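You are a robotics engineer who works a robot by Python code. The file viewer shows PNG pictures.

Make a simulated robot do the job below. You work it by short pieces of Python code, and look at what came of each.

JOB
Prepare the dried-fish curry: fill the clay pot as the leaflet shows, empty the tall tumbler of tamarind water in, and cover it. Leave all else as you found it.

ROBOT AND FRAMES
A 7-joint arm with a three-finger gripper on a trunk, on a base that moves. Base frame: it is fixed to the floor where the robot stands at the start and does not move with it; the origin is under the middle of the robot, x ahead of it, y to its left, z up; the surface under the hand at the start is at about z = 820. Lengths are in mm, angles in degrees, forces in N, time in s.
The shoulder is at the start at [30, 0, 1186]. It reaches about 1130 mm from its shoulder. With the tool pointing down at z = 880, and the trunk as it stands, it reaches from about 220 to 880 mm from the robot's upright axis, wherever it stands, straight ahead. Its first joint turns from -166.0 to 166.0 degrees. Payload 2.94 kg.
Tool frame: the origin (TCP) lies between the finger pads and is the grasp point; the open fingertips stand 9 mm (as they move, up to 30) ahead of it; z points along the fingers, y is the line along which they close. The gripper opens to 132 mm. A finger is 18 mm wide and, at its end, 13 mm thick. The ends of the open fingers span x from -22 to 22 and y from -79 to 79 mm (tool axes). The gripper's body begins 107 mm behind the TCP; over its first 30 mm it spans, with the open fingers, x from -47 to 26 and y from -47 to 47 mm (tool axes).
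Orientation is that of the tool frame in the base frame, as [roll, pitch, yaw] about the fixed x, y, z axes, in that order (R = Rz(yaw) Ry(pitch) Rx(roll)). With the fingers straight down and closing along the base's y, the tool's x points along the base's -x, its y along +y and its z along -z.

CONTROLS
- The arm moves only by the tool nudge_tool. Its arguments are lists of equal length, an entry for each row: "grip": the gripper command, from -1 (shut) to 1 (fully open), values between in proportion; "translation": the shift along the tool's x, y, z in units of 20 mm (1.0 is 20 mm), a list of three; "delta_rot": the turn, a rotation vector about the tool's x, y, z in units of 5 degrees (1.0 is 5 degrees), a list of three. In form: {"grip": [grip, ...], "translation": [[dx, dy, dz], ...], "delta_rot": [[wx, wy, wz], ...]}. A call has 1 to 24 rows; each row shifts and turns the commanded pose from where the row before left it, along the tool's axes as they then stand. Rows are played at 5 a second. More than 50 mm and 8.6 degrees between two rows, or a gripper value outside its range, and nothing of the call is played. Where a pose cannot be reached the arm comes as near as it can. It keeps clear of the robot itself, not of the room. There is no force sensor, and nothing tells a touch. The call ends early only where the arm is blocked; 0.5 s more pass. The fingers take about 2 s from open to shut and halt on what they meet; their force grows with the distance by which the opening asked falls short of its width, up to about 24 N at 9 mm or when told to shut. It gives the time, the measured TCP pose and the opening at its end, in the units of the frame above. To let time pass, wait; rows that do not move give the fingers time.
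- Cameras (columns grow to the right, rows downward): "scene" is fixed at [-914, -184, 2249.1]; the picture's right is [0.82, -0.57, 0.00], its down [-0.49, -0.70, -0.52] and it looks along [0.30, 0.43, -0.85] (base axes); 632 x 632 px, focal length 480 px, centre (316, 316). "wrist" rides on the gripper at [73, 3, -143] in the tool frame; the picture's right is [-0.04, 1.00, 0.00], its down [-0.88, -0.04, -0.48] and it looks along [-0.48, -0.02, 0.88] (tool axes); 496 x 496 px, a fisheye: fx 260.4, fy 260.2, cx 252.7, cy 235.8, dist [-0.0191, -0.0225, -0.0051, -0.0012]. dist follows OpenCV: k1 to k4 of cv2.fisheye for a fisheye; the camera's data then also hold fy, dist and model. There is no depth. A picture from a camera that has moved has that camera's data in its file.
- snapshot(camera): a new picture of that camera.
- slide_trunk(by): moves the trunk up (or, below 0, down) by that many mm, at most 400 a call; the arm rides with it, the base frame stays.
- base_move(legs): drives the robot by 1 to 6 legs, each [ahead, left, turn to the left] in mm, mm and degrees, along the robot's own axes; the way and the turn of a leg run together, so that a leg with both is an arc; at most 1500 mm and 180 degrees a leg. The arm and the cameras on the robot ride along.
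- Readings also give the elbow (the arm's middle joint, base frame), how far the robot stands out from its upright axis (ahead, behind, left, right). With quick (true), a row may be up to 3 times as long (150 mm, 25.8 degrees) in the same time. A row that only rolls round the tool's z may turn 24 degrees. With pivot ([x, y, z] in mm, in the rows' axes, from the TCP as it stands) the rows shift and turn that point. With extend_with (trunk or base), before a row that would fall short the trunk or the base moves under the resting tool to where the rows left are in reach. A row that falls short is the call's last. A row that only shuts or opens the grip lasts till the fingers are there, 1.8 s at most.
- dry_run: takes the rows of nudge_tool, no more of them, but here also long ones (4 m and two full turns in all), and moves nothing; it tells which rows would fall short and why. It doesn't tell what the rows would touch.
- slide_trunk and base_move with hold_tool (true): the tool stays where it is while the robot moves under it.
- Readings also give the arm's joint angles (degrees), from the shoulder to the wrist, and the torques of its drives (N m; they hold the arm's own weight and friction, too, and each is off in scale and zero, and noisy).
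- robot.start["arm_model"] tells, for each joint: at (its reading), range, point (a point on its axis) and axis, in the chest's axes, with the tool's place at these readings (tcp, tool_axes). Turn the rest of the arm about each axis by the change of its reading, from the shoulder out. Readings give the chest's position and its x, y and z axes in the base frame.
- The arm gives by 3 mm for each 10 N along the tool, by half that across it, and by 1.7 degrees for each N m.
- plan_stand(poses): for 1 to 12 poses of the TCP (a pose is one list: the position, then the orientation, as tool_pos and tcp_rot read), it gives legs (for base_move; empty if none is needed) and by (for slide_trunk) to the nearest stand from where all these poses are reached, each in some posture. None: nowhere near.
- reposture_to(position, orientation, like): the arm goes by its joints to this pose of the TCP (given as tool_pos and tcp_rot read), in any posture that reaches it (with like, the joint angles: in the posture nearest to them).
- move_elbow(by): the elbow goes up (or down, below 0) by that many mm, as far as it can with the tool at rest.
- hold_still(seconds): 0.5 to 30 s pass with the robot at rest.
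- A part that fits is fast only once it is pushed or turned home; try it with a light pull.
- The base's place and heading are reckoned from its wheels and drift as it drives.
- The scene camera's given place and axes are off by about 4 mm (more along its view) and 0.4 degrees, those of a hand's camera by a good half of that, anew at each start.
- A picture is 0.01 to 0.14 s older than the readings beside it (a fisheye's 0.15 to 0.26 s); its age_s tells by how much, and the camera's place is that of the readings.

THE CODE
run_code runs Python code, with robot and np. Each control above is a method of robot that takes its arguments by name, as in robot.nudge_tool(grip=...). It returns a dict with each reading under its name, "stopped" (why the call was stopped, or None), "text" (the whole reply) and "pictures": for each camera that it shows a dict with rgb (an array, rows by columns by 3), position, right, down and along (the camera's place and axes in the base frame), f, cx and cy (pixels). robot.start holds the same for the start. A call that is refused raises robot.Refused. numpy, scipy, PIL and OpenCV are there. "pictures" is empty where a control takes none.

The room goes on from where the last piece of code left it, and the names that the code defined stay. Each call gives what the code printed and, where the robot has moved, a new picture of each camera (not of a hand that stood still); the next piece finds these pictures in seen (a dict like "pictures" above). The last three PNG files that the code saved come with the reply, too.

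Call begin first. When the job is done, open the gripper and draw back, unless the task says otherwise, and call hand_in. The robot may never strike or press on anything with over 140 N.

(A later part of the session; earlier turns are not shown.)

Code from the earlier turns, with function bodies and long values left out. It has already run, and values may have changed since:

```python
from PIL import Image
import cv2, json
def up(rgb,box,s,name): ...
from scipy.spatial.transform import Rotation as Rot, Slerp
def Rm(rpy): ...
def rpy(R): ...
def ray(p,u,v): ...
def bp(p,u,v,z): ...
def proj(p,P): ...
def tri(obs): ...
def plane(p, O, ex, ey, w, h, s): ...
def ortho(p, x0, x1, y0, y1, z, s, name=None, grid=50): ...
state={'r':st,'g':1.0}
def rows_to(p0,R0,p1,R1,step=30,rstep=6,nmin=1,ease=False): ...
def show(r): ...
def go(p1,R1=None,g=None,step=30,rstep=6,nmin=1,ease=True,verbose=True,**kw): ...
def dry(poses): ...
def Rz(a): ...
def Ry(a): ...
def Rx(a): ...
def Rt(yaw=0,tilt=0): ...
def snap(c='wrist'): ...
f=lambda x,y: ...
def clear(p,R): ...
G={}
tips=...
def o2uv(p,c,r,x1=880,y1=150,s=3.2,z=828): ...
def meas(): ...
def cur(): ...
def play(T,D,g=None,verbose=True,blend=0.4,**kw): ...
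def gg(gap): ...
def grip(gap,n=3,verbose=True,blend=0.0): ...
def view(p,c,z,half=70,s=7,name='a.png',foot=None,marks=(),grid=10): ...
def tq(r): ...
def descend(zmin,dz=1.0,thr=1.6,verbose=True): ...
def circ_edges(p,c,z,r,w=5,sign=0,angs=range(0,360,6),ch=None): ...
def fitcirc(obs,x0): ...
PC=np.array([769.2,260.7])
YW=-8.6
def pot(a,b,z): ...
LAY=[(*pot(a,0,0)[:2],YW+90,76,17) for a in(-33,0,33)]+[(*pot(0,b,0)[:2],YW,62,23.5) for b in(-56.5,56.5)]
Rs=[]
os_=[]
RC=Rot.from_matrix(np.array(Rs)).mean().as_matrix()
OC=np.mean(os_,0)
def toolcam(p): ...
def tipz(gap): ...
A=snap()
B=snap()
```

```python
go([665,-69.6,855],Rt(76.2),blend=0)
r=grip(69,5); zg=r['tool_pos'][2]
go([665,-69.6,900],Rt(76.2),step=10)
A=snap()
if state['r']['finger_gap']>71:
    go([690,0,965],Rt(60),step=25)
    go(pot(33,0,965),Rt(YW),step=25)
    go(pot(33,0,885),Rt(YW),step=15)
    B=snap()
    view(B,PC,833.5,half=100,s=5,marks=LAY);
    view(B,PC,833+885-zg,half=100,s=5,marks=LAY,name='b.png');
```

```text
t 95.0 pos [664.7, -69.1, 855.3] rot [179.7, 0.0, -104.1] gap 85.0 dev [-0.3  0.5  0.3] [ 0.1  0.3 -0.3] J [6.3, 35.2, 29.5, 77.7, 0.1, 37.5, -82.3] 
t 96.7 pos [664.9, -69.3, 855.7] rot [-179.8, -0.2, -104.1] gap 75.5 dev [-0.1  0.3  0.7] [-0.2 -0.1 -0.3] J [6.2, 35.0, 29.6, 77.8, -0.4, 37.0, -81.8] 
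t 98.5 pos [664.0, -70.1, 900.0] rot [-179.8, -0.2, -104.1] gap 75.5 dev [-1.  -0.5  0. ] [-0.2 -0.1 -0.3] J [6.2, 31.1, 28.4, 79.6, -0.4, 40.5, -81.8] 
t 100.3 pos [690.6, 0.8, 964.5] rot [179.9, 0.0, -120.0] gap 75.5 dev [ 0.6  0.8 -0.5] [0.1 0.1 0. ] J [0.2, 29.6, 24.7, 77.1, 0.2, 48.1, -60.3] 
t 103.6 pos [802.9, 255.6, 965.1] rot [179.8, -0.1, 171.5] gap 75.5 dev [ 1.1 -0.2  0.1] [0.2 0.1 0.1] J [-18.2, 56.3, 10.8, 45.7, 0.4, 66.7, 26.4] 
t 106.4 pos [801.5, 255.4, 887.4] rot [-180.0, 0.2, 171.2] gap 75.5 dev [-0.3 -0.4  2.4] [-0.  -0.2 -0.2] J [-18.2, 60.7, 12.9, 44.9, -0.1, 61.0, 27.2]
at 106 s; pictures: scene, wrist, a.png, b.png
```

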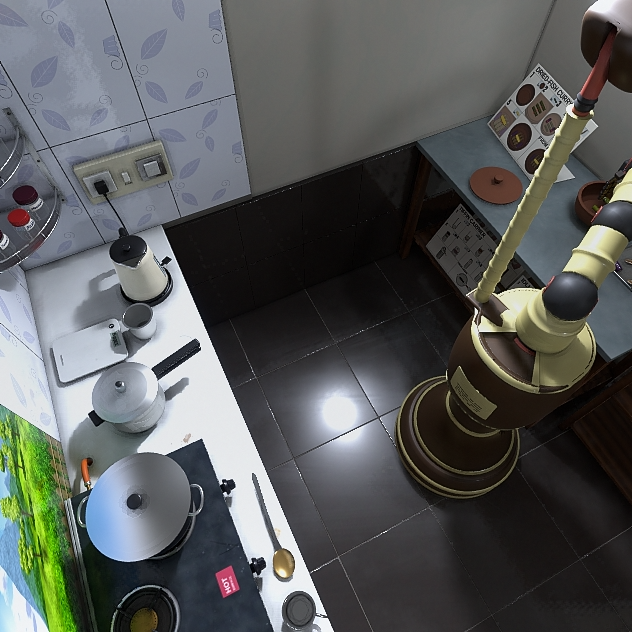

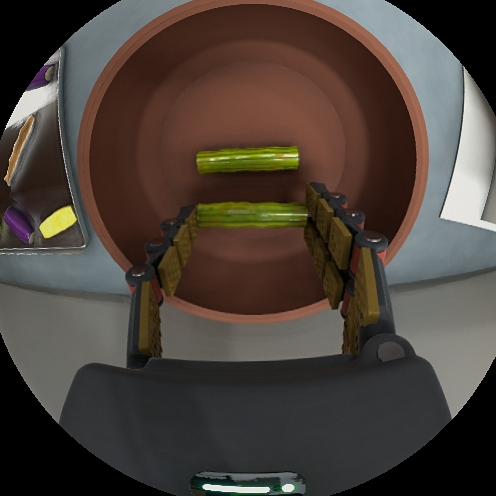

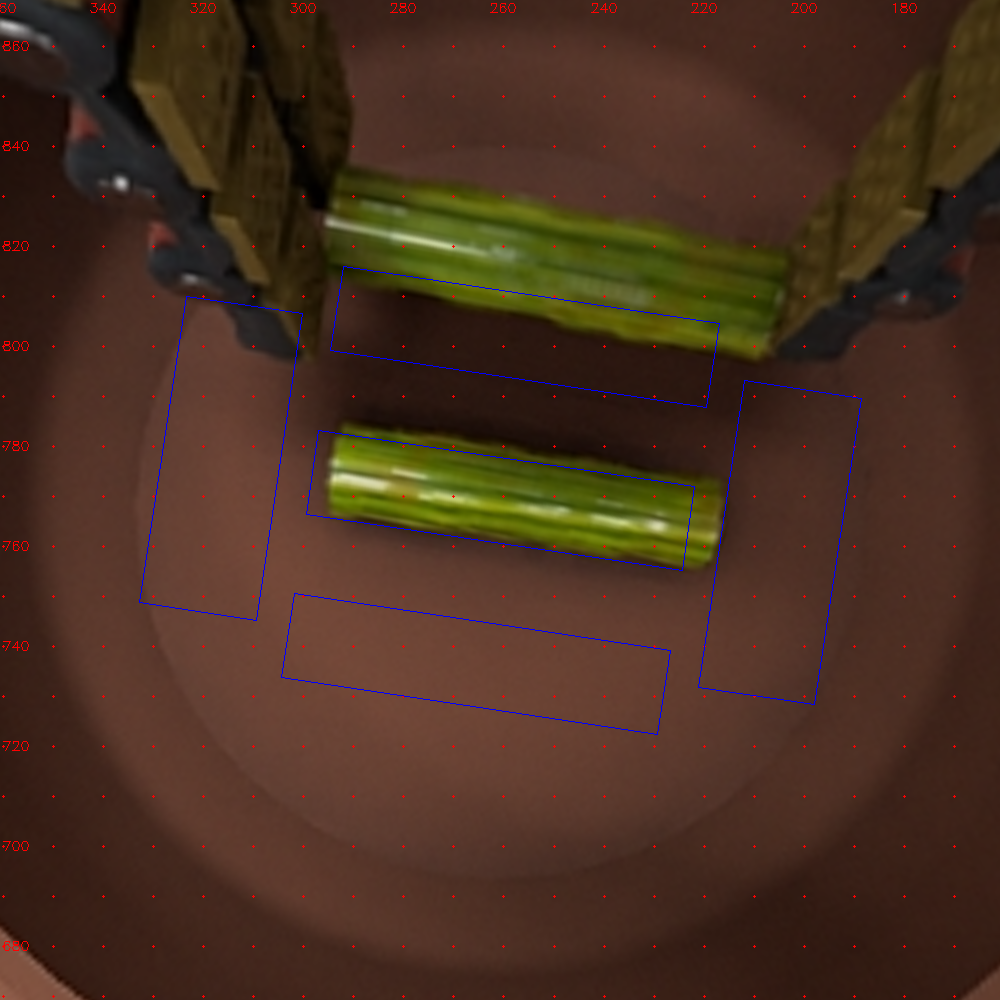

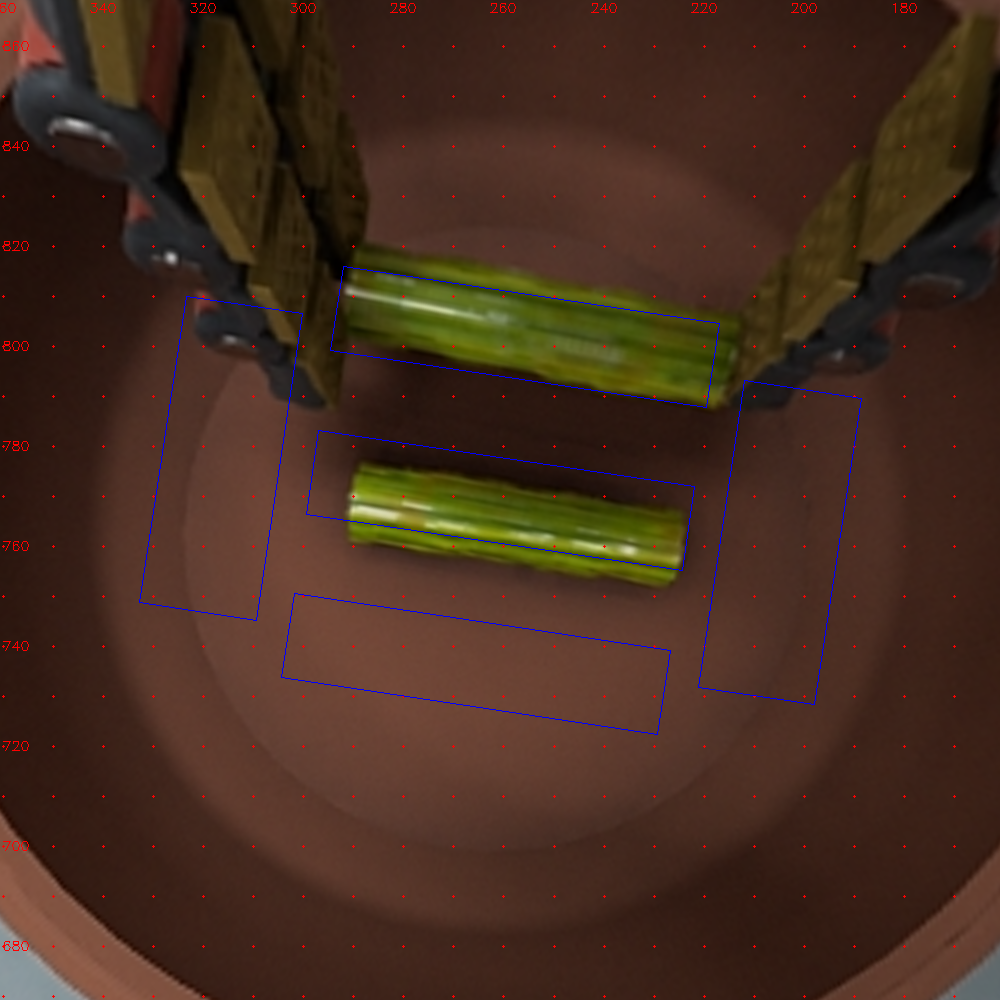

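```python
def chk(p):
    tp,R=meas(); o=R.T@(p['position']-tp); Rr=R.T@np.stack([p['right'],p['down'],p['along']],1)
    print(np.round(o-OC,1),np.round(np.degrees(Rot.from_matrix(Rr@RC.T).as_rotvec()),2))
chk(B)
def look(wait=0.6):
    r=robot.hold_still(seconds=wait); state['r']=r; return snap()
B=look(); show(state['r']); chk(B)
view(B,PC,833.5,half=100,s=5,marks=LAY);
```

```text
[-1.5 -1.5  0.4] [ 0.16 -0.12  0.11]
t 107.0 pos [803.7, 255.4, 886.6] rot [-179.9, 0.2, 171.2] gap 75.5 J [-18.3, 60.8, 12.8, 44.7, -0.1, 61.1, 27.2] stopped None
[ 0.4 -0.5 -0.6] [ 0.07 -0.1   0.14]
at 107 s; pictures: scene, wrist, a.png
```

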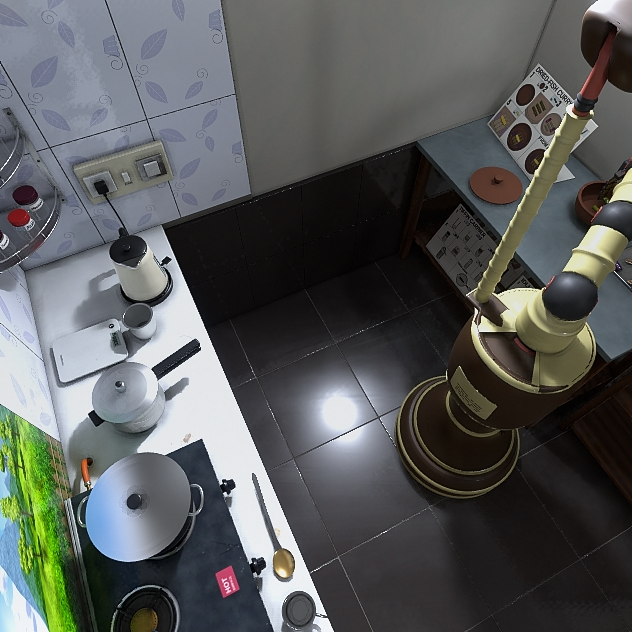

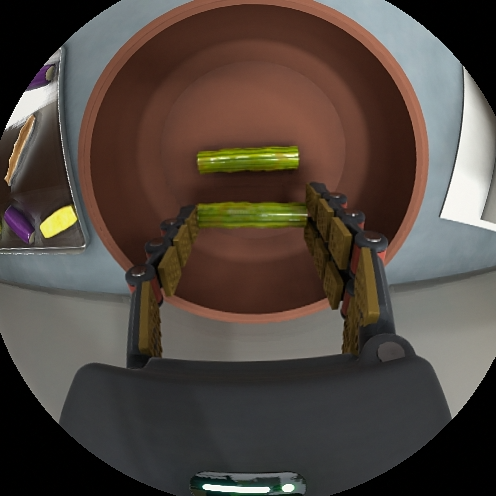

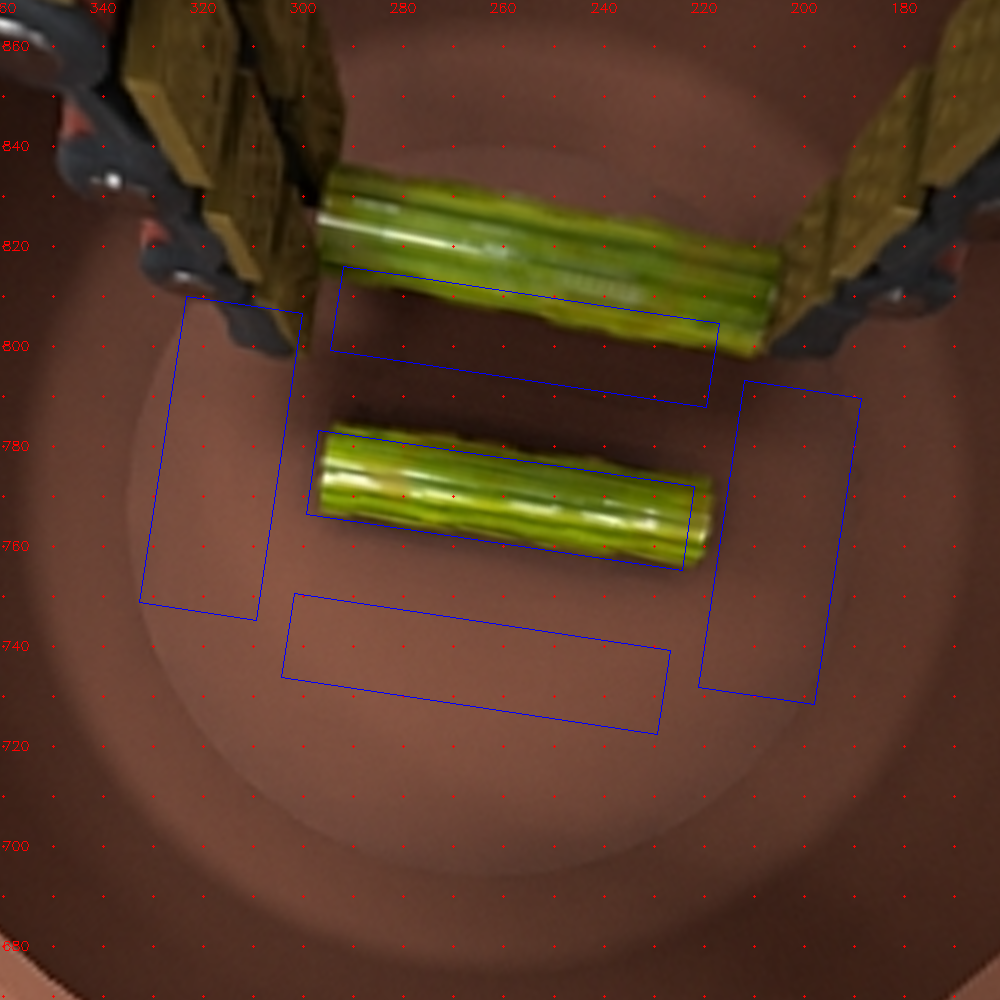

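```python
go(pot(32.3,0,862),Rt(YW),step=5)
zc=descend(853,thr=1.4)
if zc:
    go(pot(32.3,0,zc),Rt(YW),blend=0)
    grip(80,4); grip(84,3)
    go(pot(31,0,885),Rt(YW),step=6,blend=0)
    go(pot(20,0,960),Rt(YW),step=20)
B=look()
view(B,PC,833.5,half=100,s=5,marks=LAY);
```

```text
t 108.8 pos [803.1, 255.2, 863.5] rot [-179.9, 0.2, 171.2] gap 75.5 dev [ 2.  -0.7  1.5] [-0.1 -0.2 -0.2] J [-18.2, 62.5, 13.2, 44.1, -0.1, 59.6, 27.2] 
861.6 [802.4, 256.2, 860.9] [-179.9, 0.2, 171.2] [-53.85 -23.18 -12.56   0.21   0.1 ] 0
860.6 [801.8, 255.5, 859.8] [-179.9, 0.2, 171.2] [-5.359e+01 -2.361e+01 -1.259e+01 -3.000e-02  0.000e+00] -0.2
859.6 [802.2, 255.0, 859.6] [-179.9, 0.2, 171.2] [-51.86 -23.87 -12.94   0.23   0.21] 1.4
858.6 [802.6, 254.7, 857.9] [-179.9, 0.2, 171.2] [-5.262e+01 -2.329e+01 -1.257e+01  7.000e-02  3.000e-02] 1.2
857.6 [802.2, 254.7, 857.6] [-179.9, 0.2, 171.2] [-5.302e+01 -2.343e+01 -1.241e+01 -2.000e-02  1.100e-01] 0.7
856.6 [803.0, 255.0, 857.4] [-179.9, 0.2, 171.2] [-4.985e+01 -2.171e+01 -1.124e+01  3.000e-02  1.600e-01] 5.5
contact at 857.4
t 112.5 pos [801.3, 255.2, 857.2] rot [-179.9, -0.2, 171.8] gap 75.5 dev [ 0.2 -0.7 -0.2] [-0.1  0.2  0.4] J [-18.3, 63.2, 13.1, 43.6, 0.0, 59.9, 26.6] 
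t 113.7 pos [801.2, 254.8, 857.0] rot [-179.8, -0.3, 171.8] gap 79.8 dev [ 0.1 -1.1 -0.4] [-0.2  0.3  0.4] J [-18.2, 63.3, 13.0, 43.6, 0.0, 60.0, 26.6] 
t 114.7 pos [801.1, 255.2, 858.0] rot [179.9, -0.1, 171.7] gap 83.8 dev [-0.  -0.7  0.6] [0.1 0.1 0.3] J [-18.2, 62.8, 13.4, 44.0, 0.3, 59.3, 26.3] 
t 116.5 pos [800.1, 255.0, 885.1] rot [179.9, 0.0, 171.7] gap 83.8 dev [ 0.2 -1.1  0.1] [ 0.1 -0.   0.3] J [-18.2, 60.4, 13.2, 45.2, 0.3, 60.7, 26.4] 
t 118.2 pos [787.2, 256.7, 960.3] rot [179.9, -0.1, 171.7] gap 83.8 dev [-1.8 -1.   0.3] [0.1 0.1 0.3] J [-18.6, 53.4, 12.8, 49.1, 0.3, 64.2, 26.8]
at 119 s; pictures: scene, wrist, a.png
```

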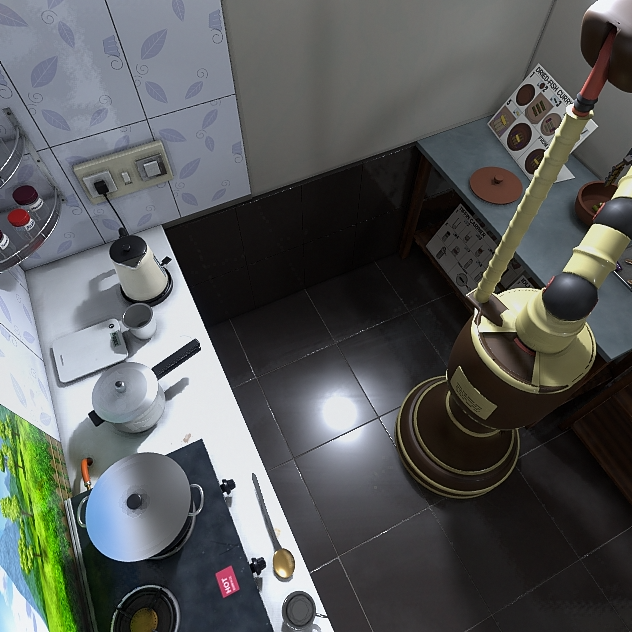

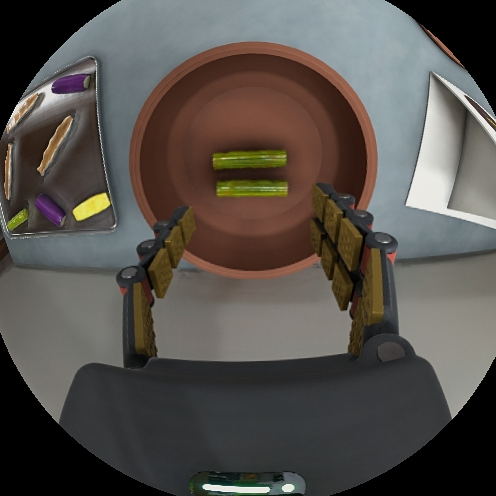

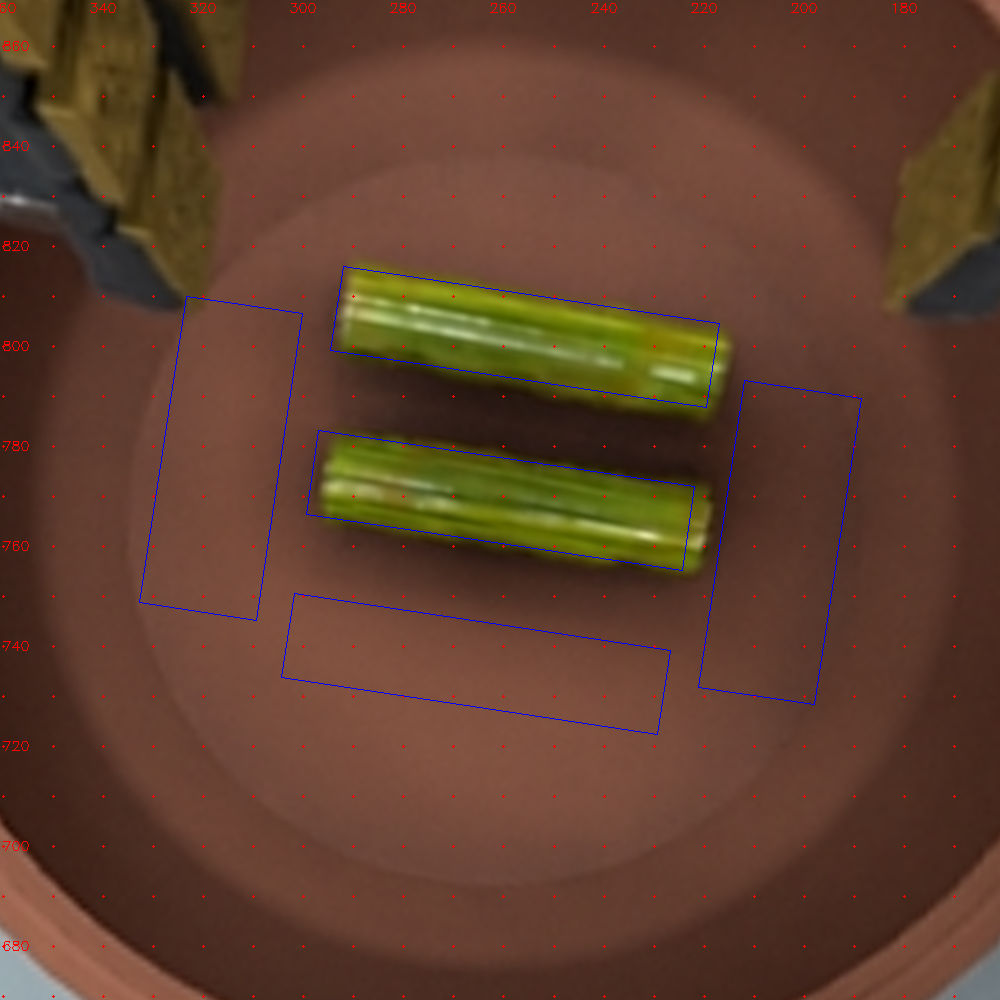

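```python
go([740,-60,965],Rt(5),step=30)
go([750,-144,900],Rt(5),step=20)
B=look()
view(B,(754,-145),833,half=80,s=6,foot=((754,-145),5,85));
```

```text
t 122.5 pos [740.9, -59.0, 963.1] rot [179.9, -0.5, -175.1] gap 83.8 dev [ 0.9  1.  -1.9] [ 0.1  0.5 -0.1] J [4.8, 37.5, 21.5, 67.1, 0.0, 54.1, -9.8] 
t 124.4 pos [749.6, -145.7, 899.6] rot [179.9, 0.1, -174.9] gap 83.8 dev [-0.4 -1.7 -0.4] [ 0.1 -0.1  0.1] J [11.6, 44.7, 21.7, 62.2, 0.4, 51.0, -16.8]
at 125 s; pictures: scene, wrist, a.png
```

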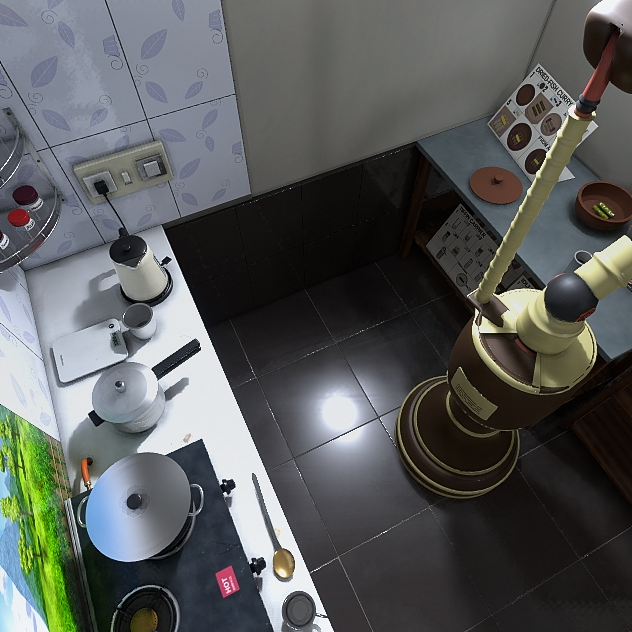

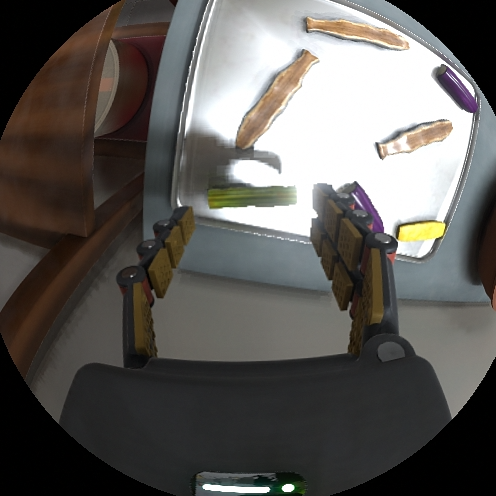

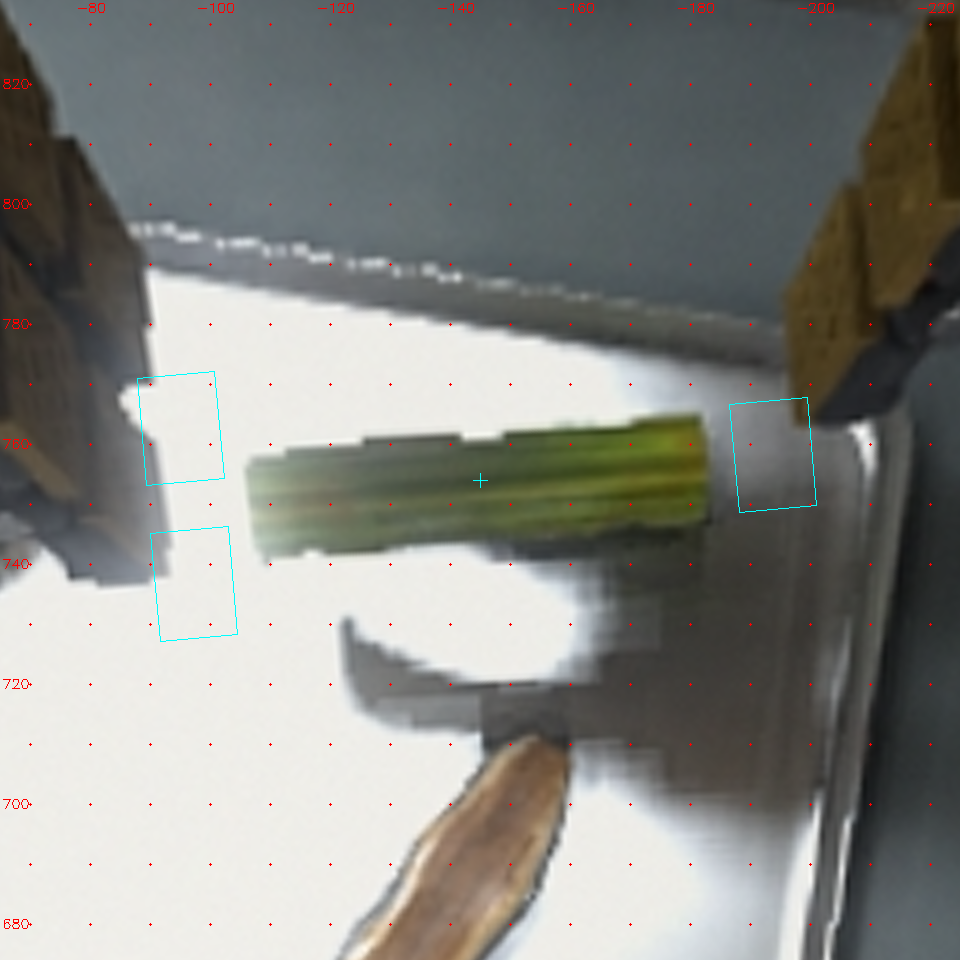

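```python
go([752.3,-145,870],Rt(5.3),step=10,g=gg(85),nmin=3)
r=go([752.3,-145,855.5],Rt(5.3),step=4)
B=look()
view(B,(754,-145),833,half=70,s=6,foot=((752.3,-145),5.3,85));
r=grip(69,5); zg=r['tool_pos'][2]
go([752.3,-145,900],Rt(5.3),step=10)
```

```text
t 126.6 pos [751.8, -144.0, 869.9] rot [179.9, 0.0, -175.0] gap 84.9 dev [-0.5  1.  -0.1] [ 0.1  0.  -0.3] J [11.5, 47.4, 22.1, 60.8, 0.3, 49.4, -16.6] 
t 128.2 pos [753.5, -145.4, 855.2] rot [179.8, -0.1, -174.6] gap 84.9 dev [ 1.2 -0.4 -0.3] [0.2 0.1 0.1] J [11.5, 48.6, 22.3, 60.2, 0.3, 48.6, -17.2] 
t 130.5 pos [752.9, -143.4, 856.2] rot [-179.9, 0.2, -174.5] gap 74.8 dev [0.1 1.8 0.8] [-0.2 -0.3  0.2] J [11.5, 48.3, 22.6, 60.5, 0.1, 48.0, -17.0] 
t 132.2 pos [752.4, -145.1, 900.6] rot [-179.9, 0.2, -174.5] gap 74.8 dev [ 0.1 -0.1  0.6] [-0.1 -0.2  0.2] J [11.4, 44.7, 21.8, 62.1, 0.1, 50.8, -16.9]
at 132 s; pictures: scene, wrist, a.png
```

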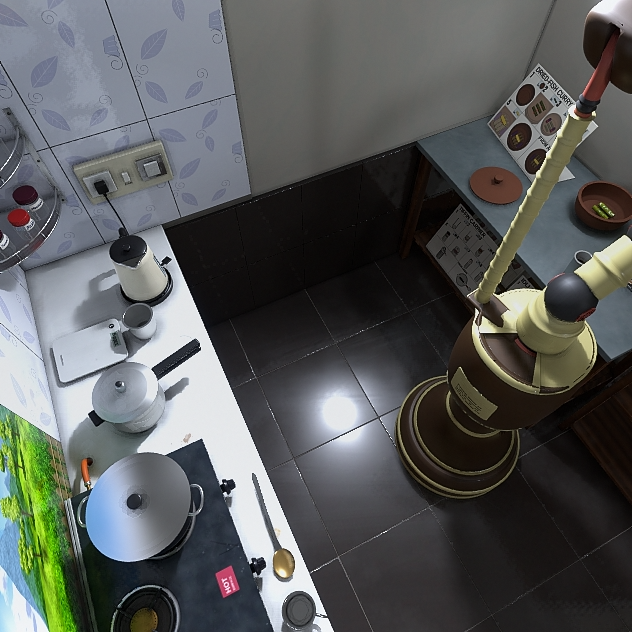

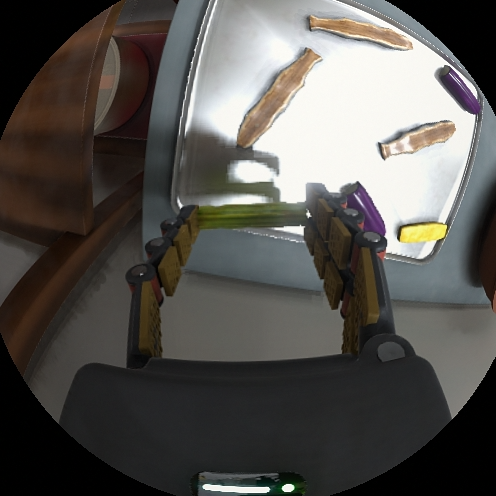

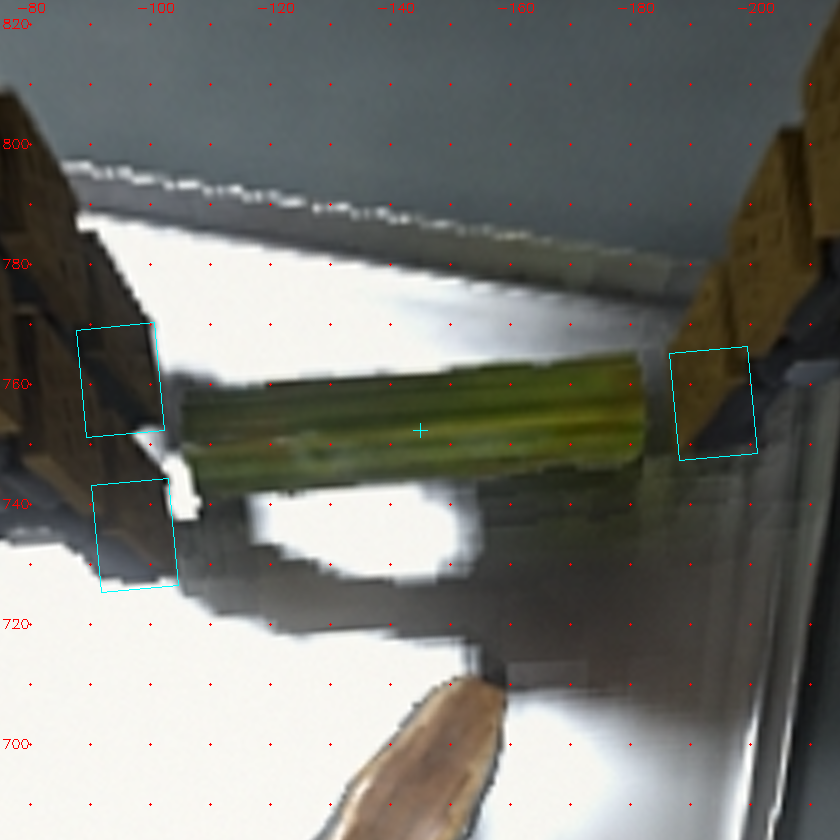

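```python
go([740,-40,965],Rt(0),step=25)
go(pot(-33.5,-0.5,965),Rt(YW),step=25)
go(pot(-33.5,-0.5,880),Rt(YW),step=15)
go(pot(-33.5,-0.5,862),Rt(YW),step=5)
zc=descend(853,thr=1.4,verbose=False)
A=look()
view(A,PC,833.5,half=100,s=5,marks=LAY);
```

```text
t 134.2 pos [740.0, -39.3, 965.7] rot [-179.8, -0.1, -179.8] gap 74.8 dev [0.  0.7 0.7] [-0.2  0.1  0.2] J [3.2, 36.6, 22.0, 67.6, -0.2, 53.5, -3.2] 
t 138.3 pos [736.6, 265.8, 965.0] rot [179.8, 0.1, 171.3] gap 74.8 dev [0.6 0.6 0. ] [ 0.2 -0.1 -0.1] J [-20.5, 43.6, 18.6, 59.3, 0.2, 58.0, 29.0] 
t 140.3 pos [736.3, 264.1, 880.5] rot [179.8, 0.1, 171.3] gap 74.8 dev [ 0.3 -1.1  0.5] [ 0.2 -0.1 -0.1] J [-20.4, 49.0, 20.8, 57.8, 0.2, 51.8, 28.9] 
t 141.8 pos [737.9, 264.6, 860.5] rot [179.9, -0.1, 171.3] gap 74.8 dev [ 1.9 -0.6 -1.5] [ 0.1  0.1 -0.1] J [-20.4, 50.8, 21.0, 56.8, 0.2, 51.1, 29.0] 
contact at 857.5
at 145 s; pictures: scene, wrist, a.png
```

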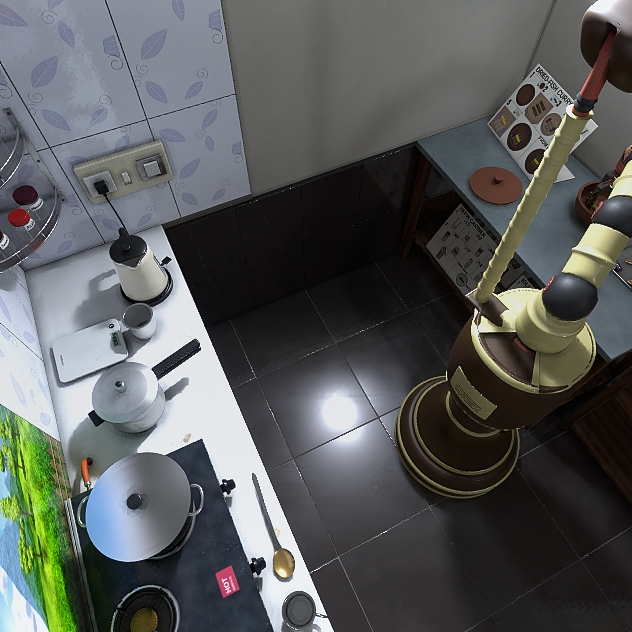

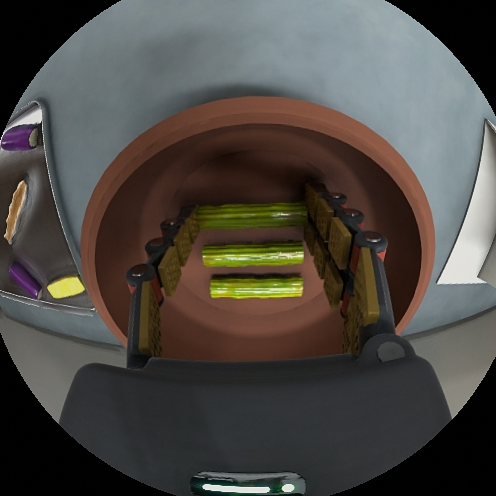

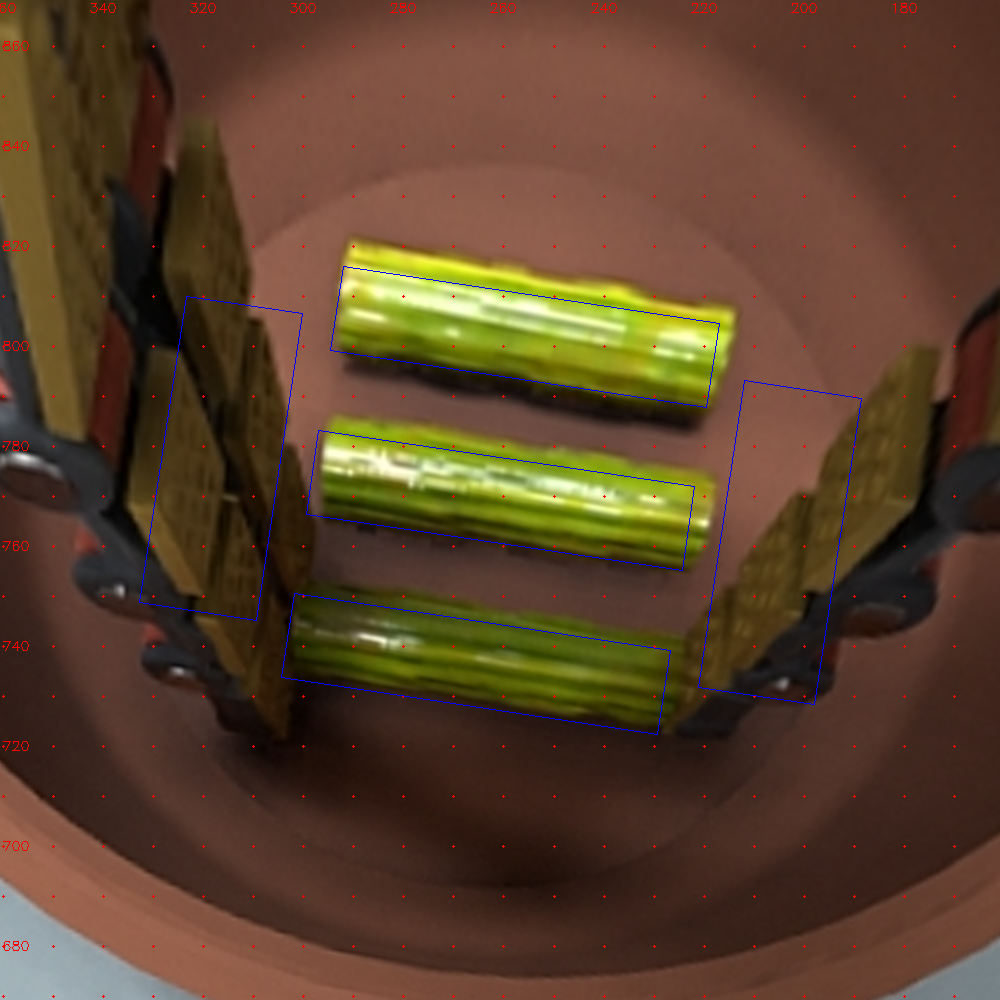

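```python
go(pot(-33.5,-0.5,zc),Rt(YW),blend=0)
grip(79.5,4); grip(83.5,3)
go(pot(-32.5,-0.5,885),Rt(YW),step=6,blend=0)
go(pot(20,0,965),Rt(YW),step=20)
B=look()
view(B,PC,833.5,half=100,s=5,marks=LAY);
go([760,-30,965],Rt(-48),step=30)
go([764,-38,905],Rt(-48),step=20)
A=look()
view(A,(765,-38),834,half=70,s=6,foot=((765,-38),-48,74),name='b.png');
```

```text
t 145.6 pos [735.4, 264.9, 856.4] rot [-180.0, 0.1, 171.3] gap 74.8 dev [-0.6 -0.3 -1.1] [-0.  -0.1 -0.1] J [-20.5, 51.0, 21.1, 56.8, 0.0, 50.7, 29.2] 
t 147.2 pos [735.3, 264.6, 857.0] rot [-180.0, 0.0, 171.3] gap 79.1 dev [-0.7 -0.6 -0.5] [-0.   0.  -0.1] J [-20.5, 51.0, 21.1, 56.9, 0.0, 50.8, 29.1] 
t 148.4 pos [736.0, 264.7, 857.7] rot [-179.8, -0.2, 171.3] gap 83.1 dev [-0.  -0.5  0.2] [-0.2  0.2 -0.1] J [-20.5, 51.1, 21.0, 56.8, -0.1, 51.0, 29.2] 
t 150.2 pos [736.8, 264.4, 884.9] rot [-179.8, -0.2, 171.3] gap 83.1 dev [-0.2 -0.7 -0.1] [-0.2  0.2 -0.1] J [-20.5, 49.1, 20.4, 57.4, -0.1, 53.0, 29.2] 
t 151.8 pos [789.2, 257.5, 966.3] rot [-179.8, -0.2, 171.3] gap 83.5 dev [ 0.2 -0.2  1.3] [-0.2  0.2 -0.1] J [-18.7, 53.5, 12.9, 48.1, 0.0, 65.4, 27.4] 
t 155.6 pos [758.2, -29.6, 965.3] rot [-180.0, -0.2, 132.1] gap 83.2 dev [-1.8  0.4  0.3] [0.1 0.1 0.1] J [2.5, 39.7, 20.7, 63.6, 0.2, 55.8, 45.3] 
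t 157.2 pos [765.3, -36.6, 905.1] rot [-179.8, 0.1, 132.1] gap 83.2 dev [1.3 1.4 0.1] [-0.2  0.1  0.1] J [2.9, 44.3, 22.1, 61.7, -0.2, 51.5, 45.1]
at 158 s; pictures: scene, wrist, a.png, b.png
```

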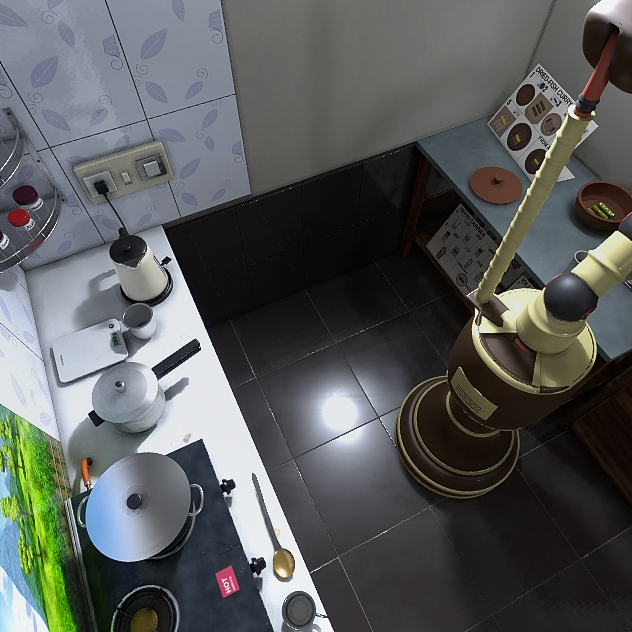

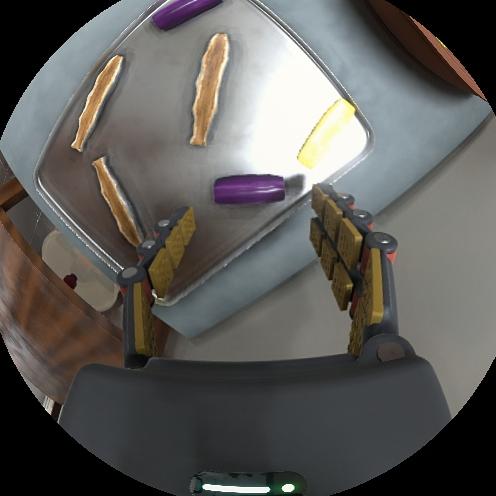

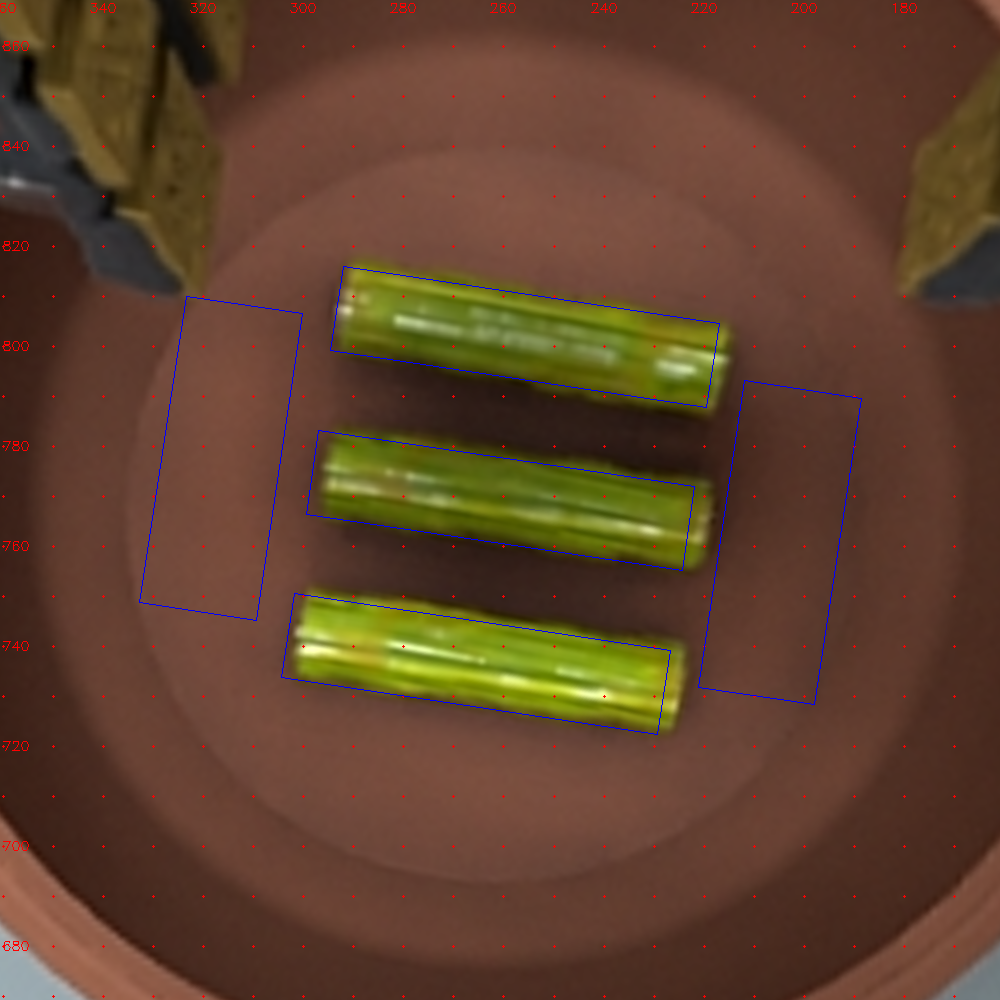

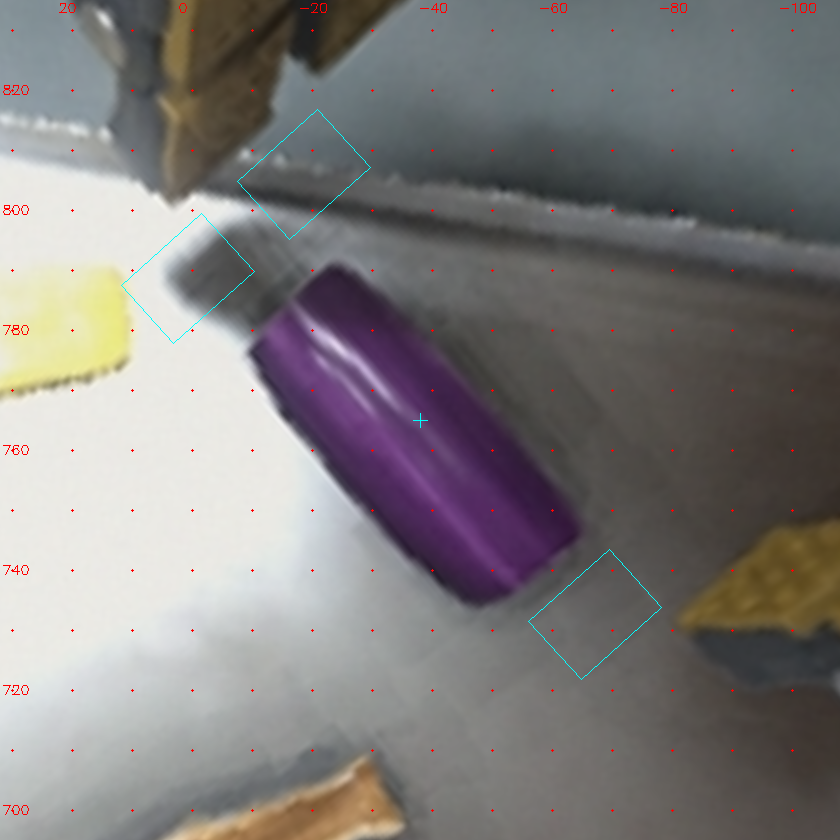

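```python
R1=Rt(41,42); 
go([762,-38,905],Rt(41,0),g=gg(60))
go([770,-30,880],R1,step=15,rstep=5)
A=look()
a=np.radians(41); ax=np.array([np.cos(a),np.sin(a),0]); side=np.array([np.sin(a),-np.cos(a),0])
E=np.array([762.3,-37,0])-30*ax
im=plane(A,E-30*side+[0,0,860],side,[0,0,-1],60,50,12).copy()
for z in range(815,860,5):
    cv2.line(im,(0,int((860-z)*12)),(20,int((860-z)*12)),(255,0,0),1); cv2.putText(im,str(z),(22,int((860-z)*12)+4),0,0.45,(255,0,0),1)
Image.fromarray(im).save('a.png')
up(A['rgb'][::-1,::-1],(160,250,330,420),6,'b.png')
```

```text
t 161.5 pos [762.3, -38.8, 905.5] rot [179.8, -0.1, -139.2] gap 60.6 dev [ 0.3 -0.8  0.5] [ 0.1  0.2 -0.2] J [3.1, 44.1, 22.2, 61.9, 0.0, 51.7, -44.0] 
t 164.2 pos [769.3, -30.8, 879.5] rot [-179.6, 42.0, -138.7] gap 60.6 dev [-0.7 -0.8 -0.5] [-0.2 -0.2  0. ] J [13.9, 28.5, 51.8, 62.6, 76.3, 34.2, -120.2]
at 165 s; pictures: scene, wrist, a.png, b.png
```

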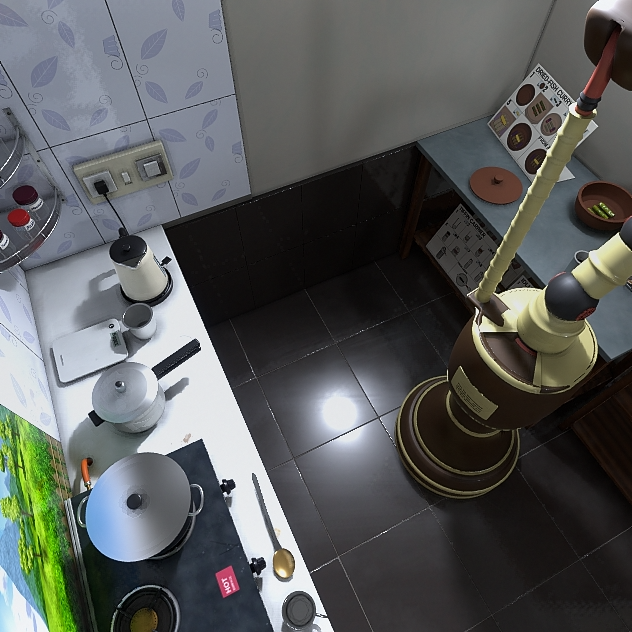

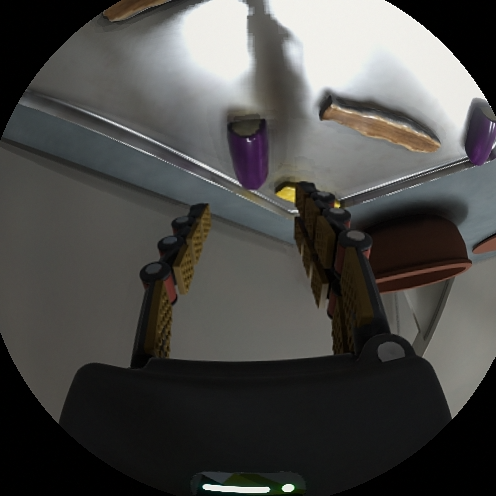

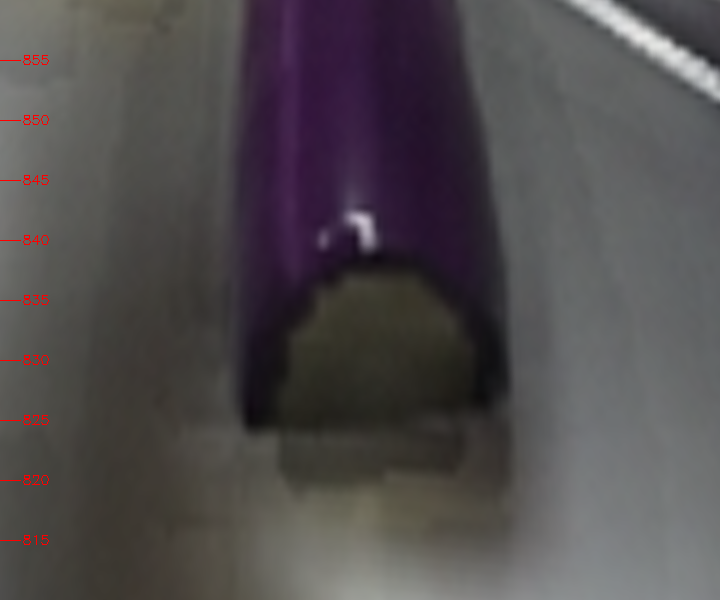

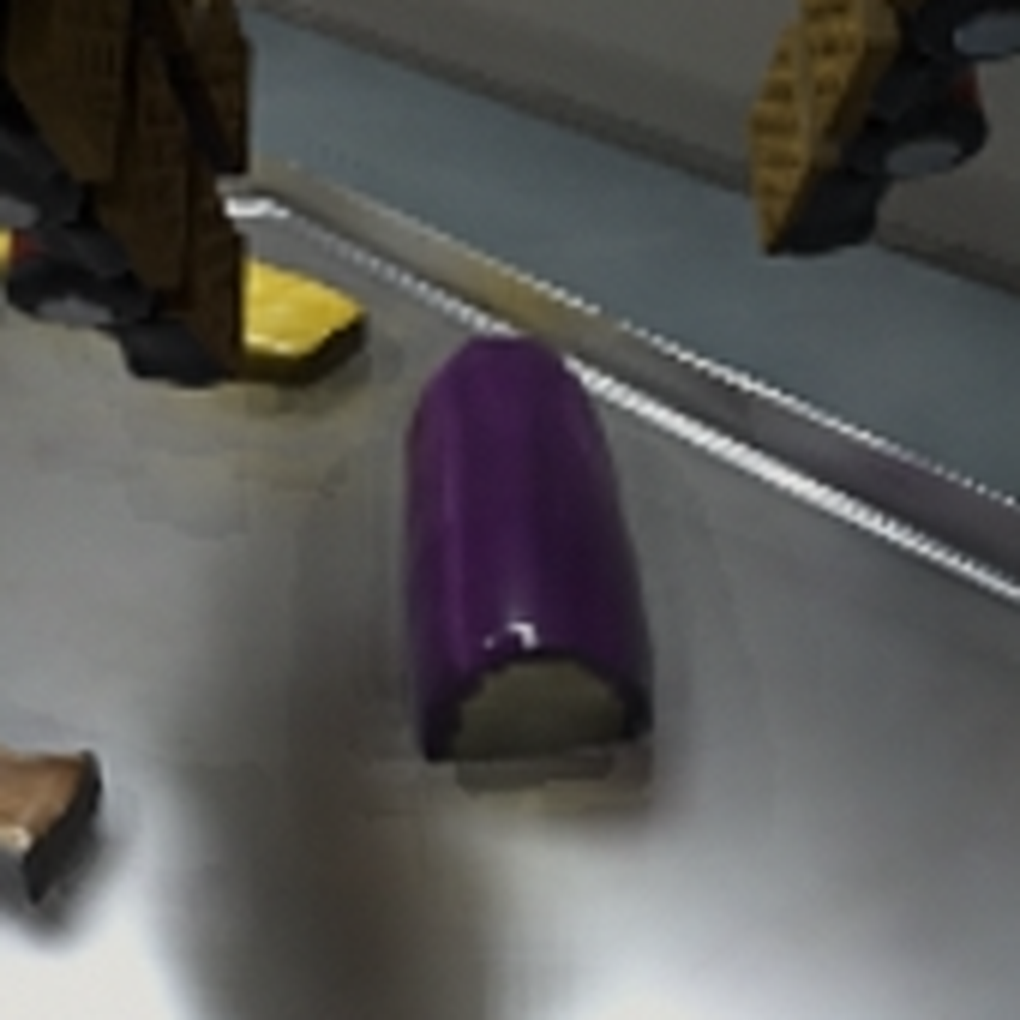

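```python
go([762.3,-37,900],Rt(41,0),step=15,rstep=5,g=gg(36))
go([762.3,-37,876],Rt(41,0),step=8)
A=look()
view(A,(762,-37),828,half=60,s=7,foot=((762.3,-37),41,36),marks=[(762.3,-37,41,60,23)]);
```

```text
t 167.5 pos [761.8, -35.9, 900.7] rot [-179.8, -0.1, -139.1] gap 36.5 dev [-0.5  1.1  0.7] [-0.2 -0.1 -0.1] J [2.9, 45.3, 20.6, 63.5, -0.1, 50.1, -43.7] 
t 169.0 pos [763.3, -36.4, 875.1] rot [-179.9, -0.1, -139.1] gap 36.5 dev [ 1.   0.6 -0.9] [-0.1  0.  -0.1] J [2.9, 47.3, 21.2, 62.7, -0.1, 48.4, -43.8]
at 170 s; pictures: scene, wrist, a.png
```

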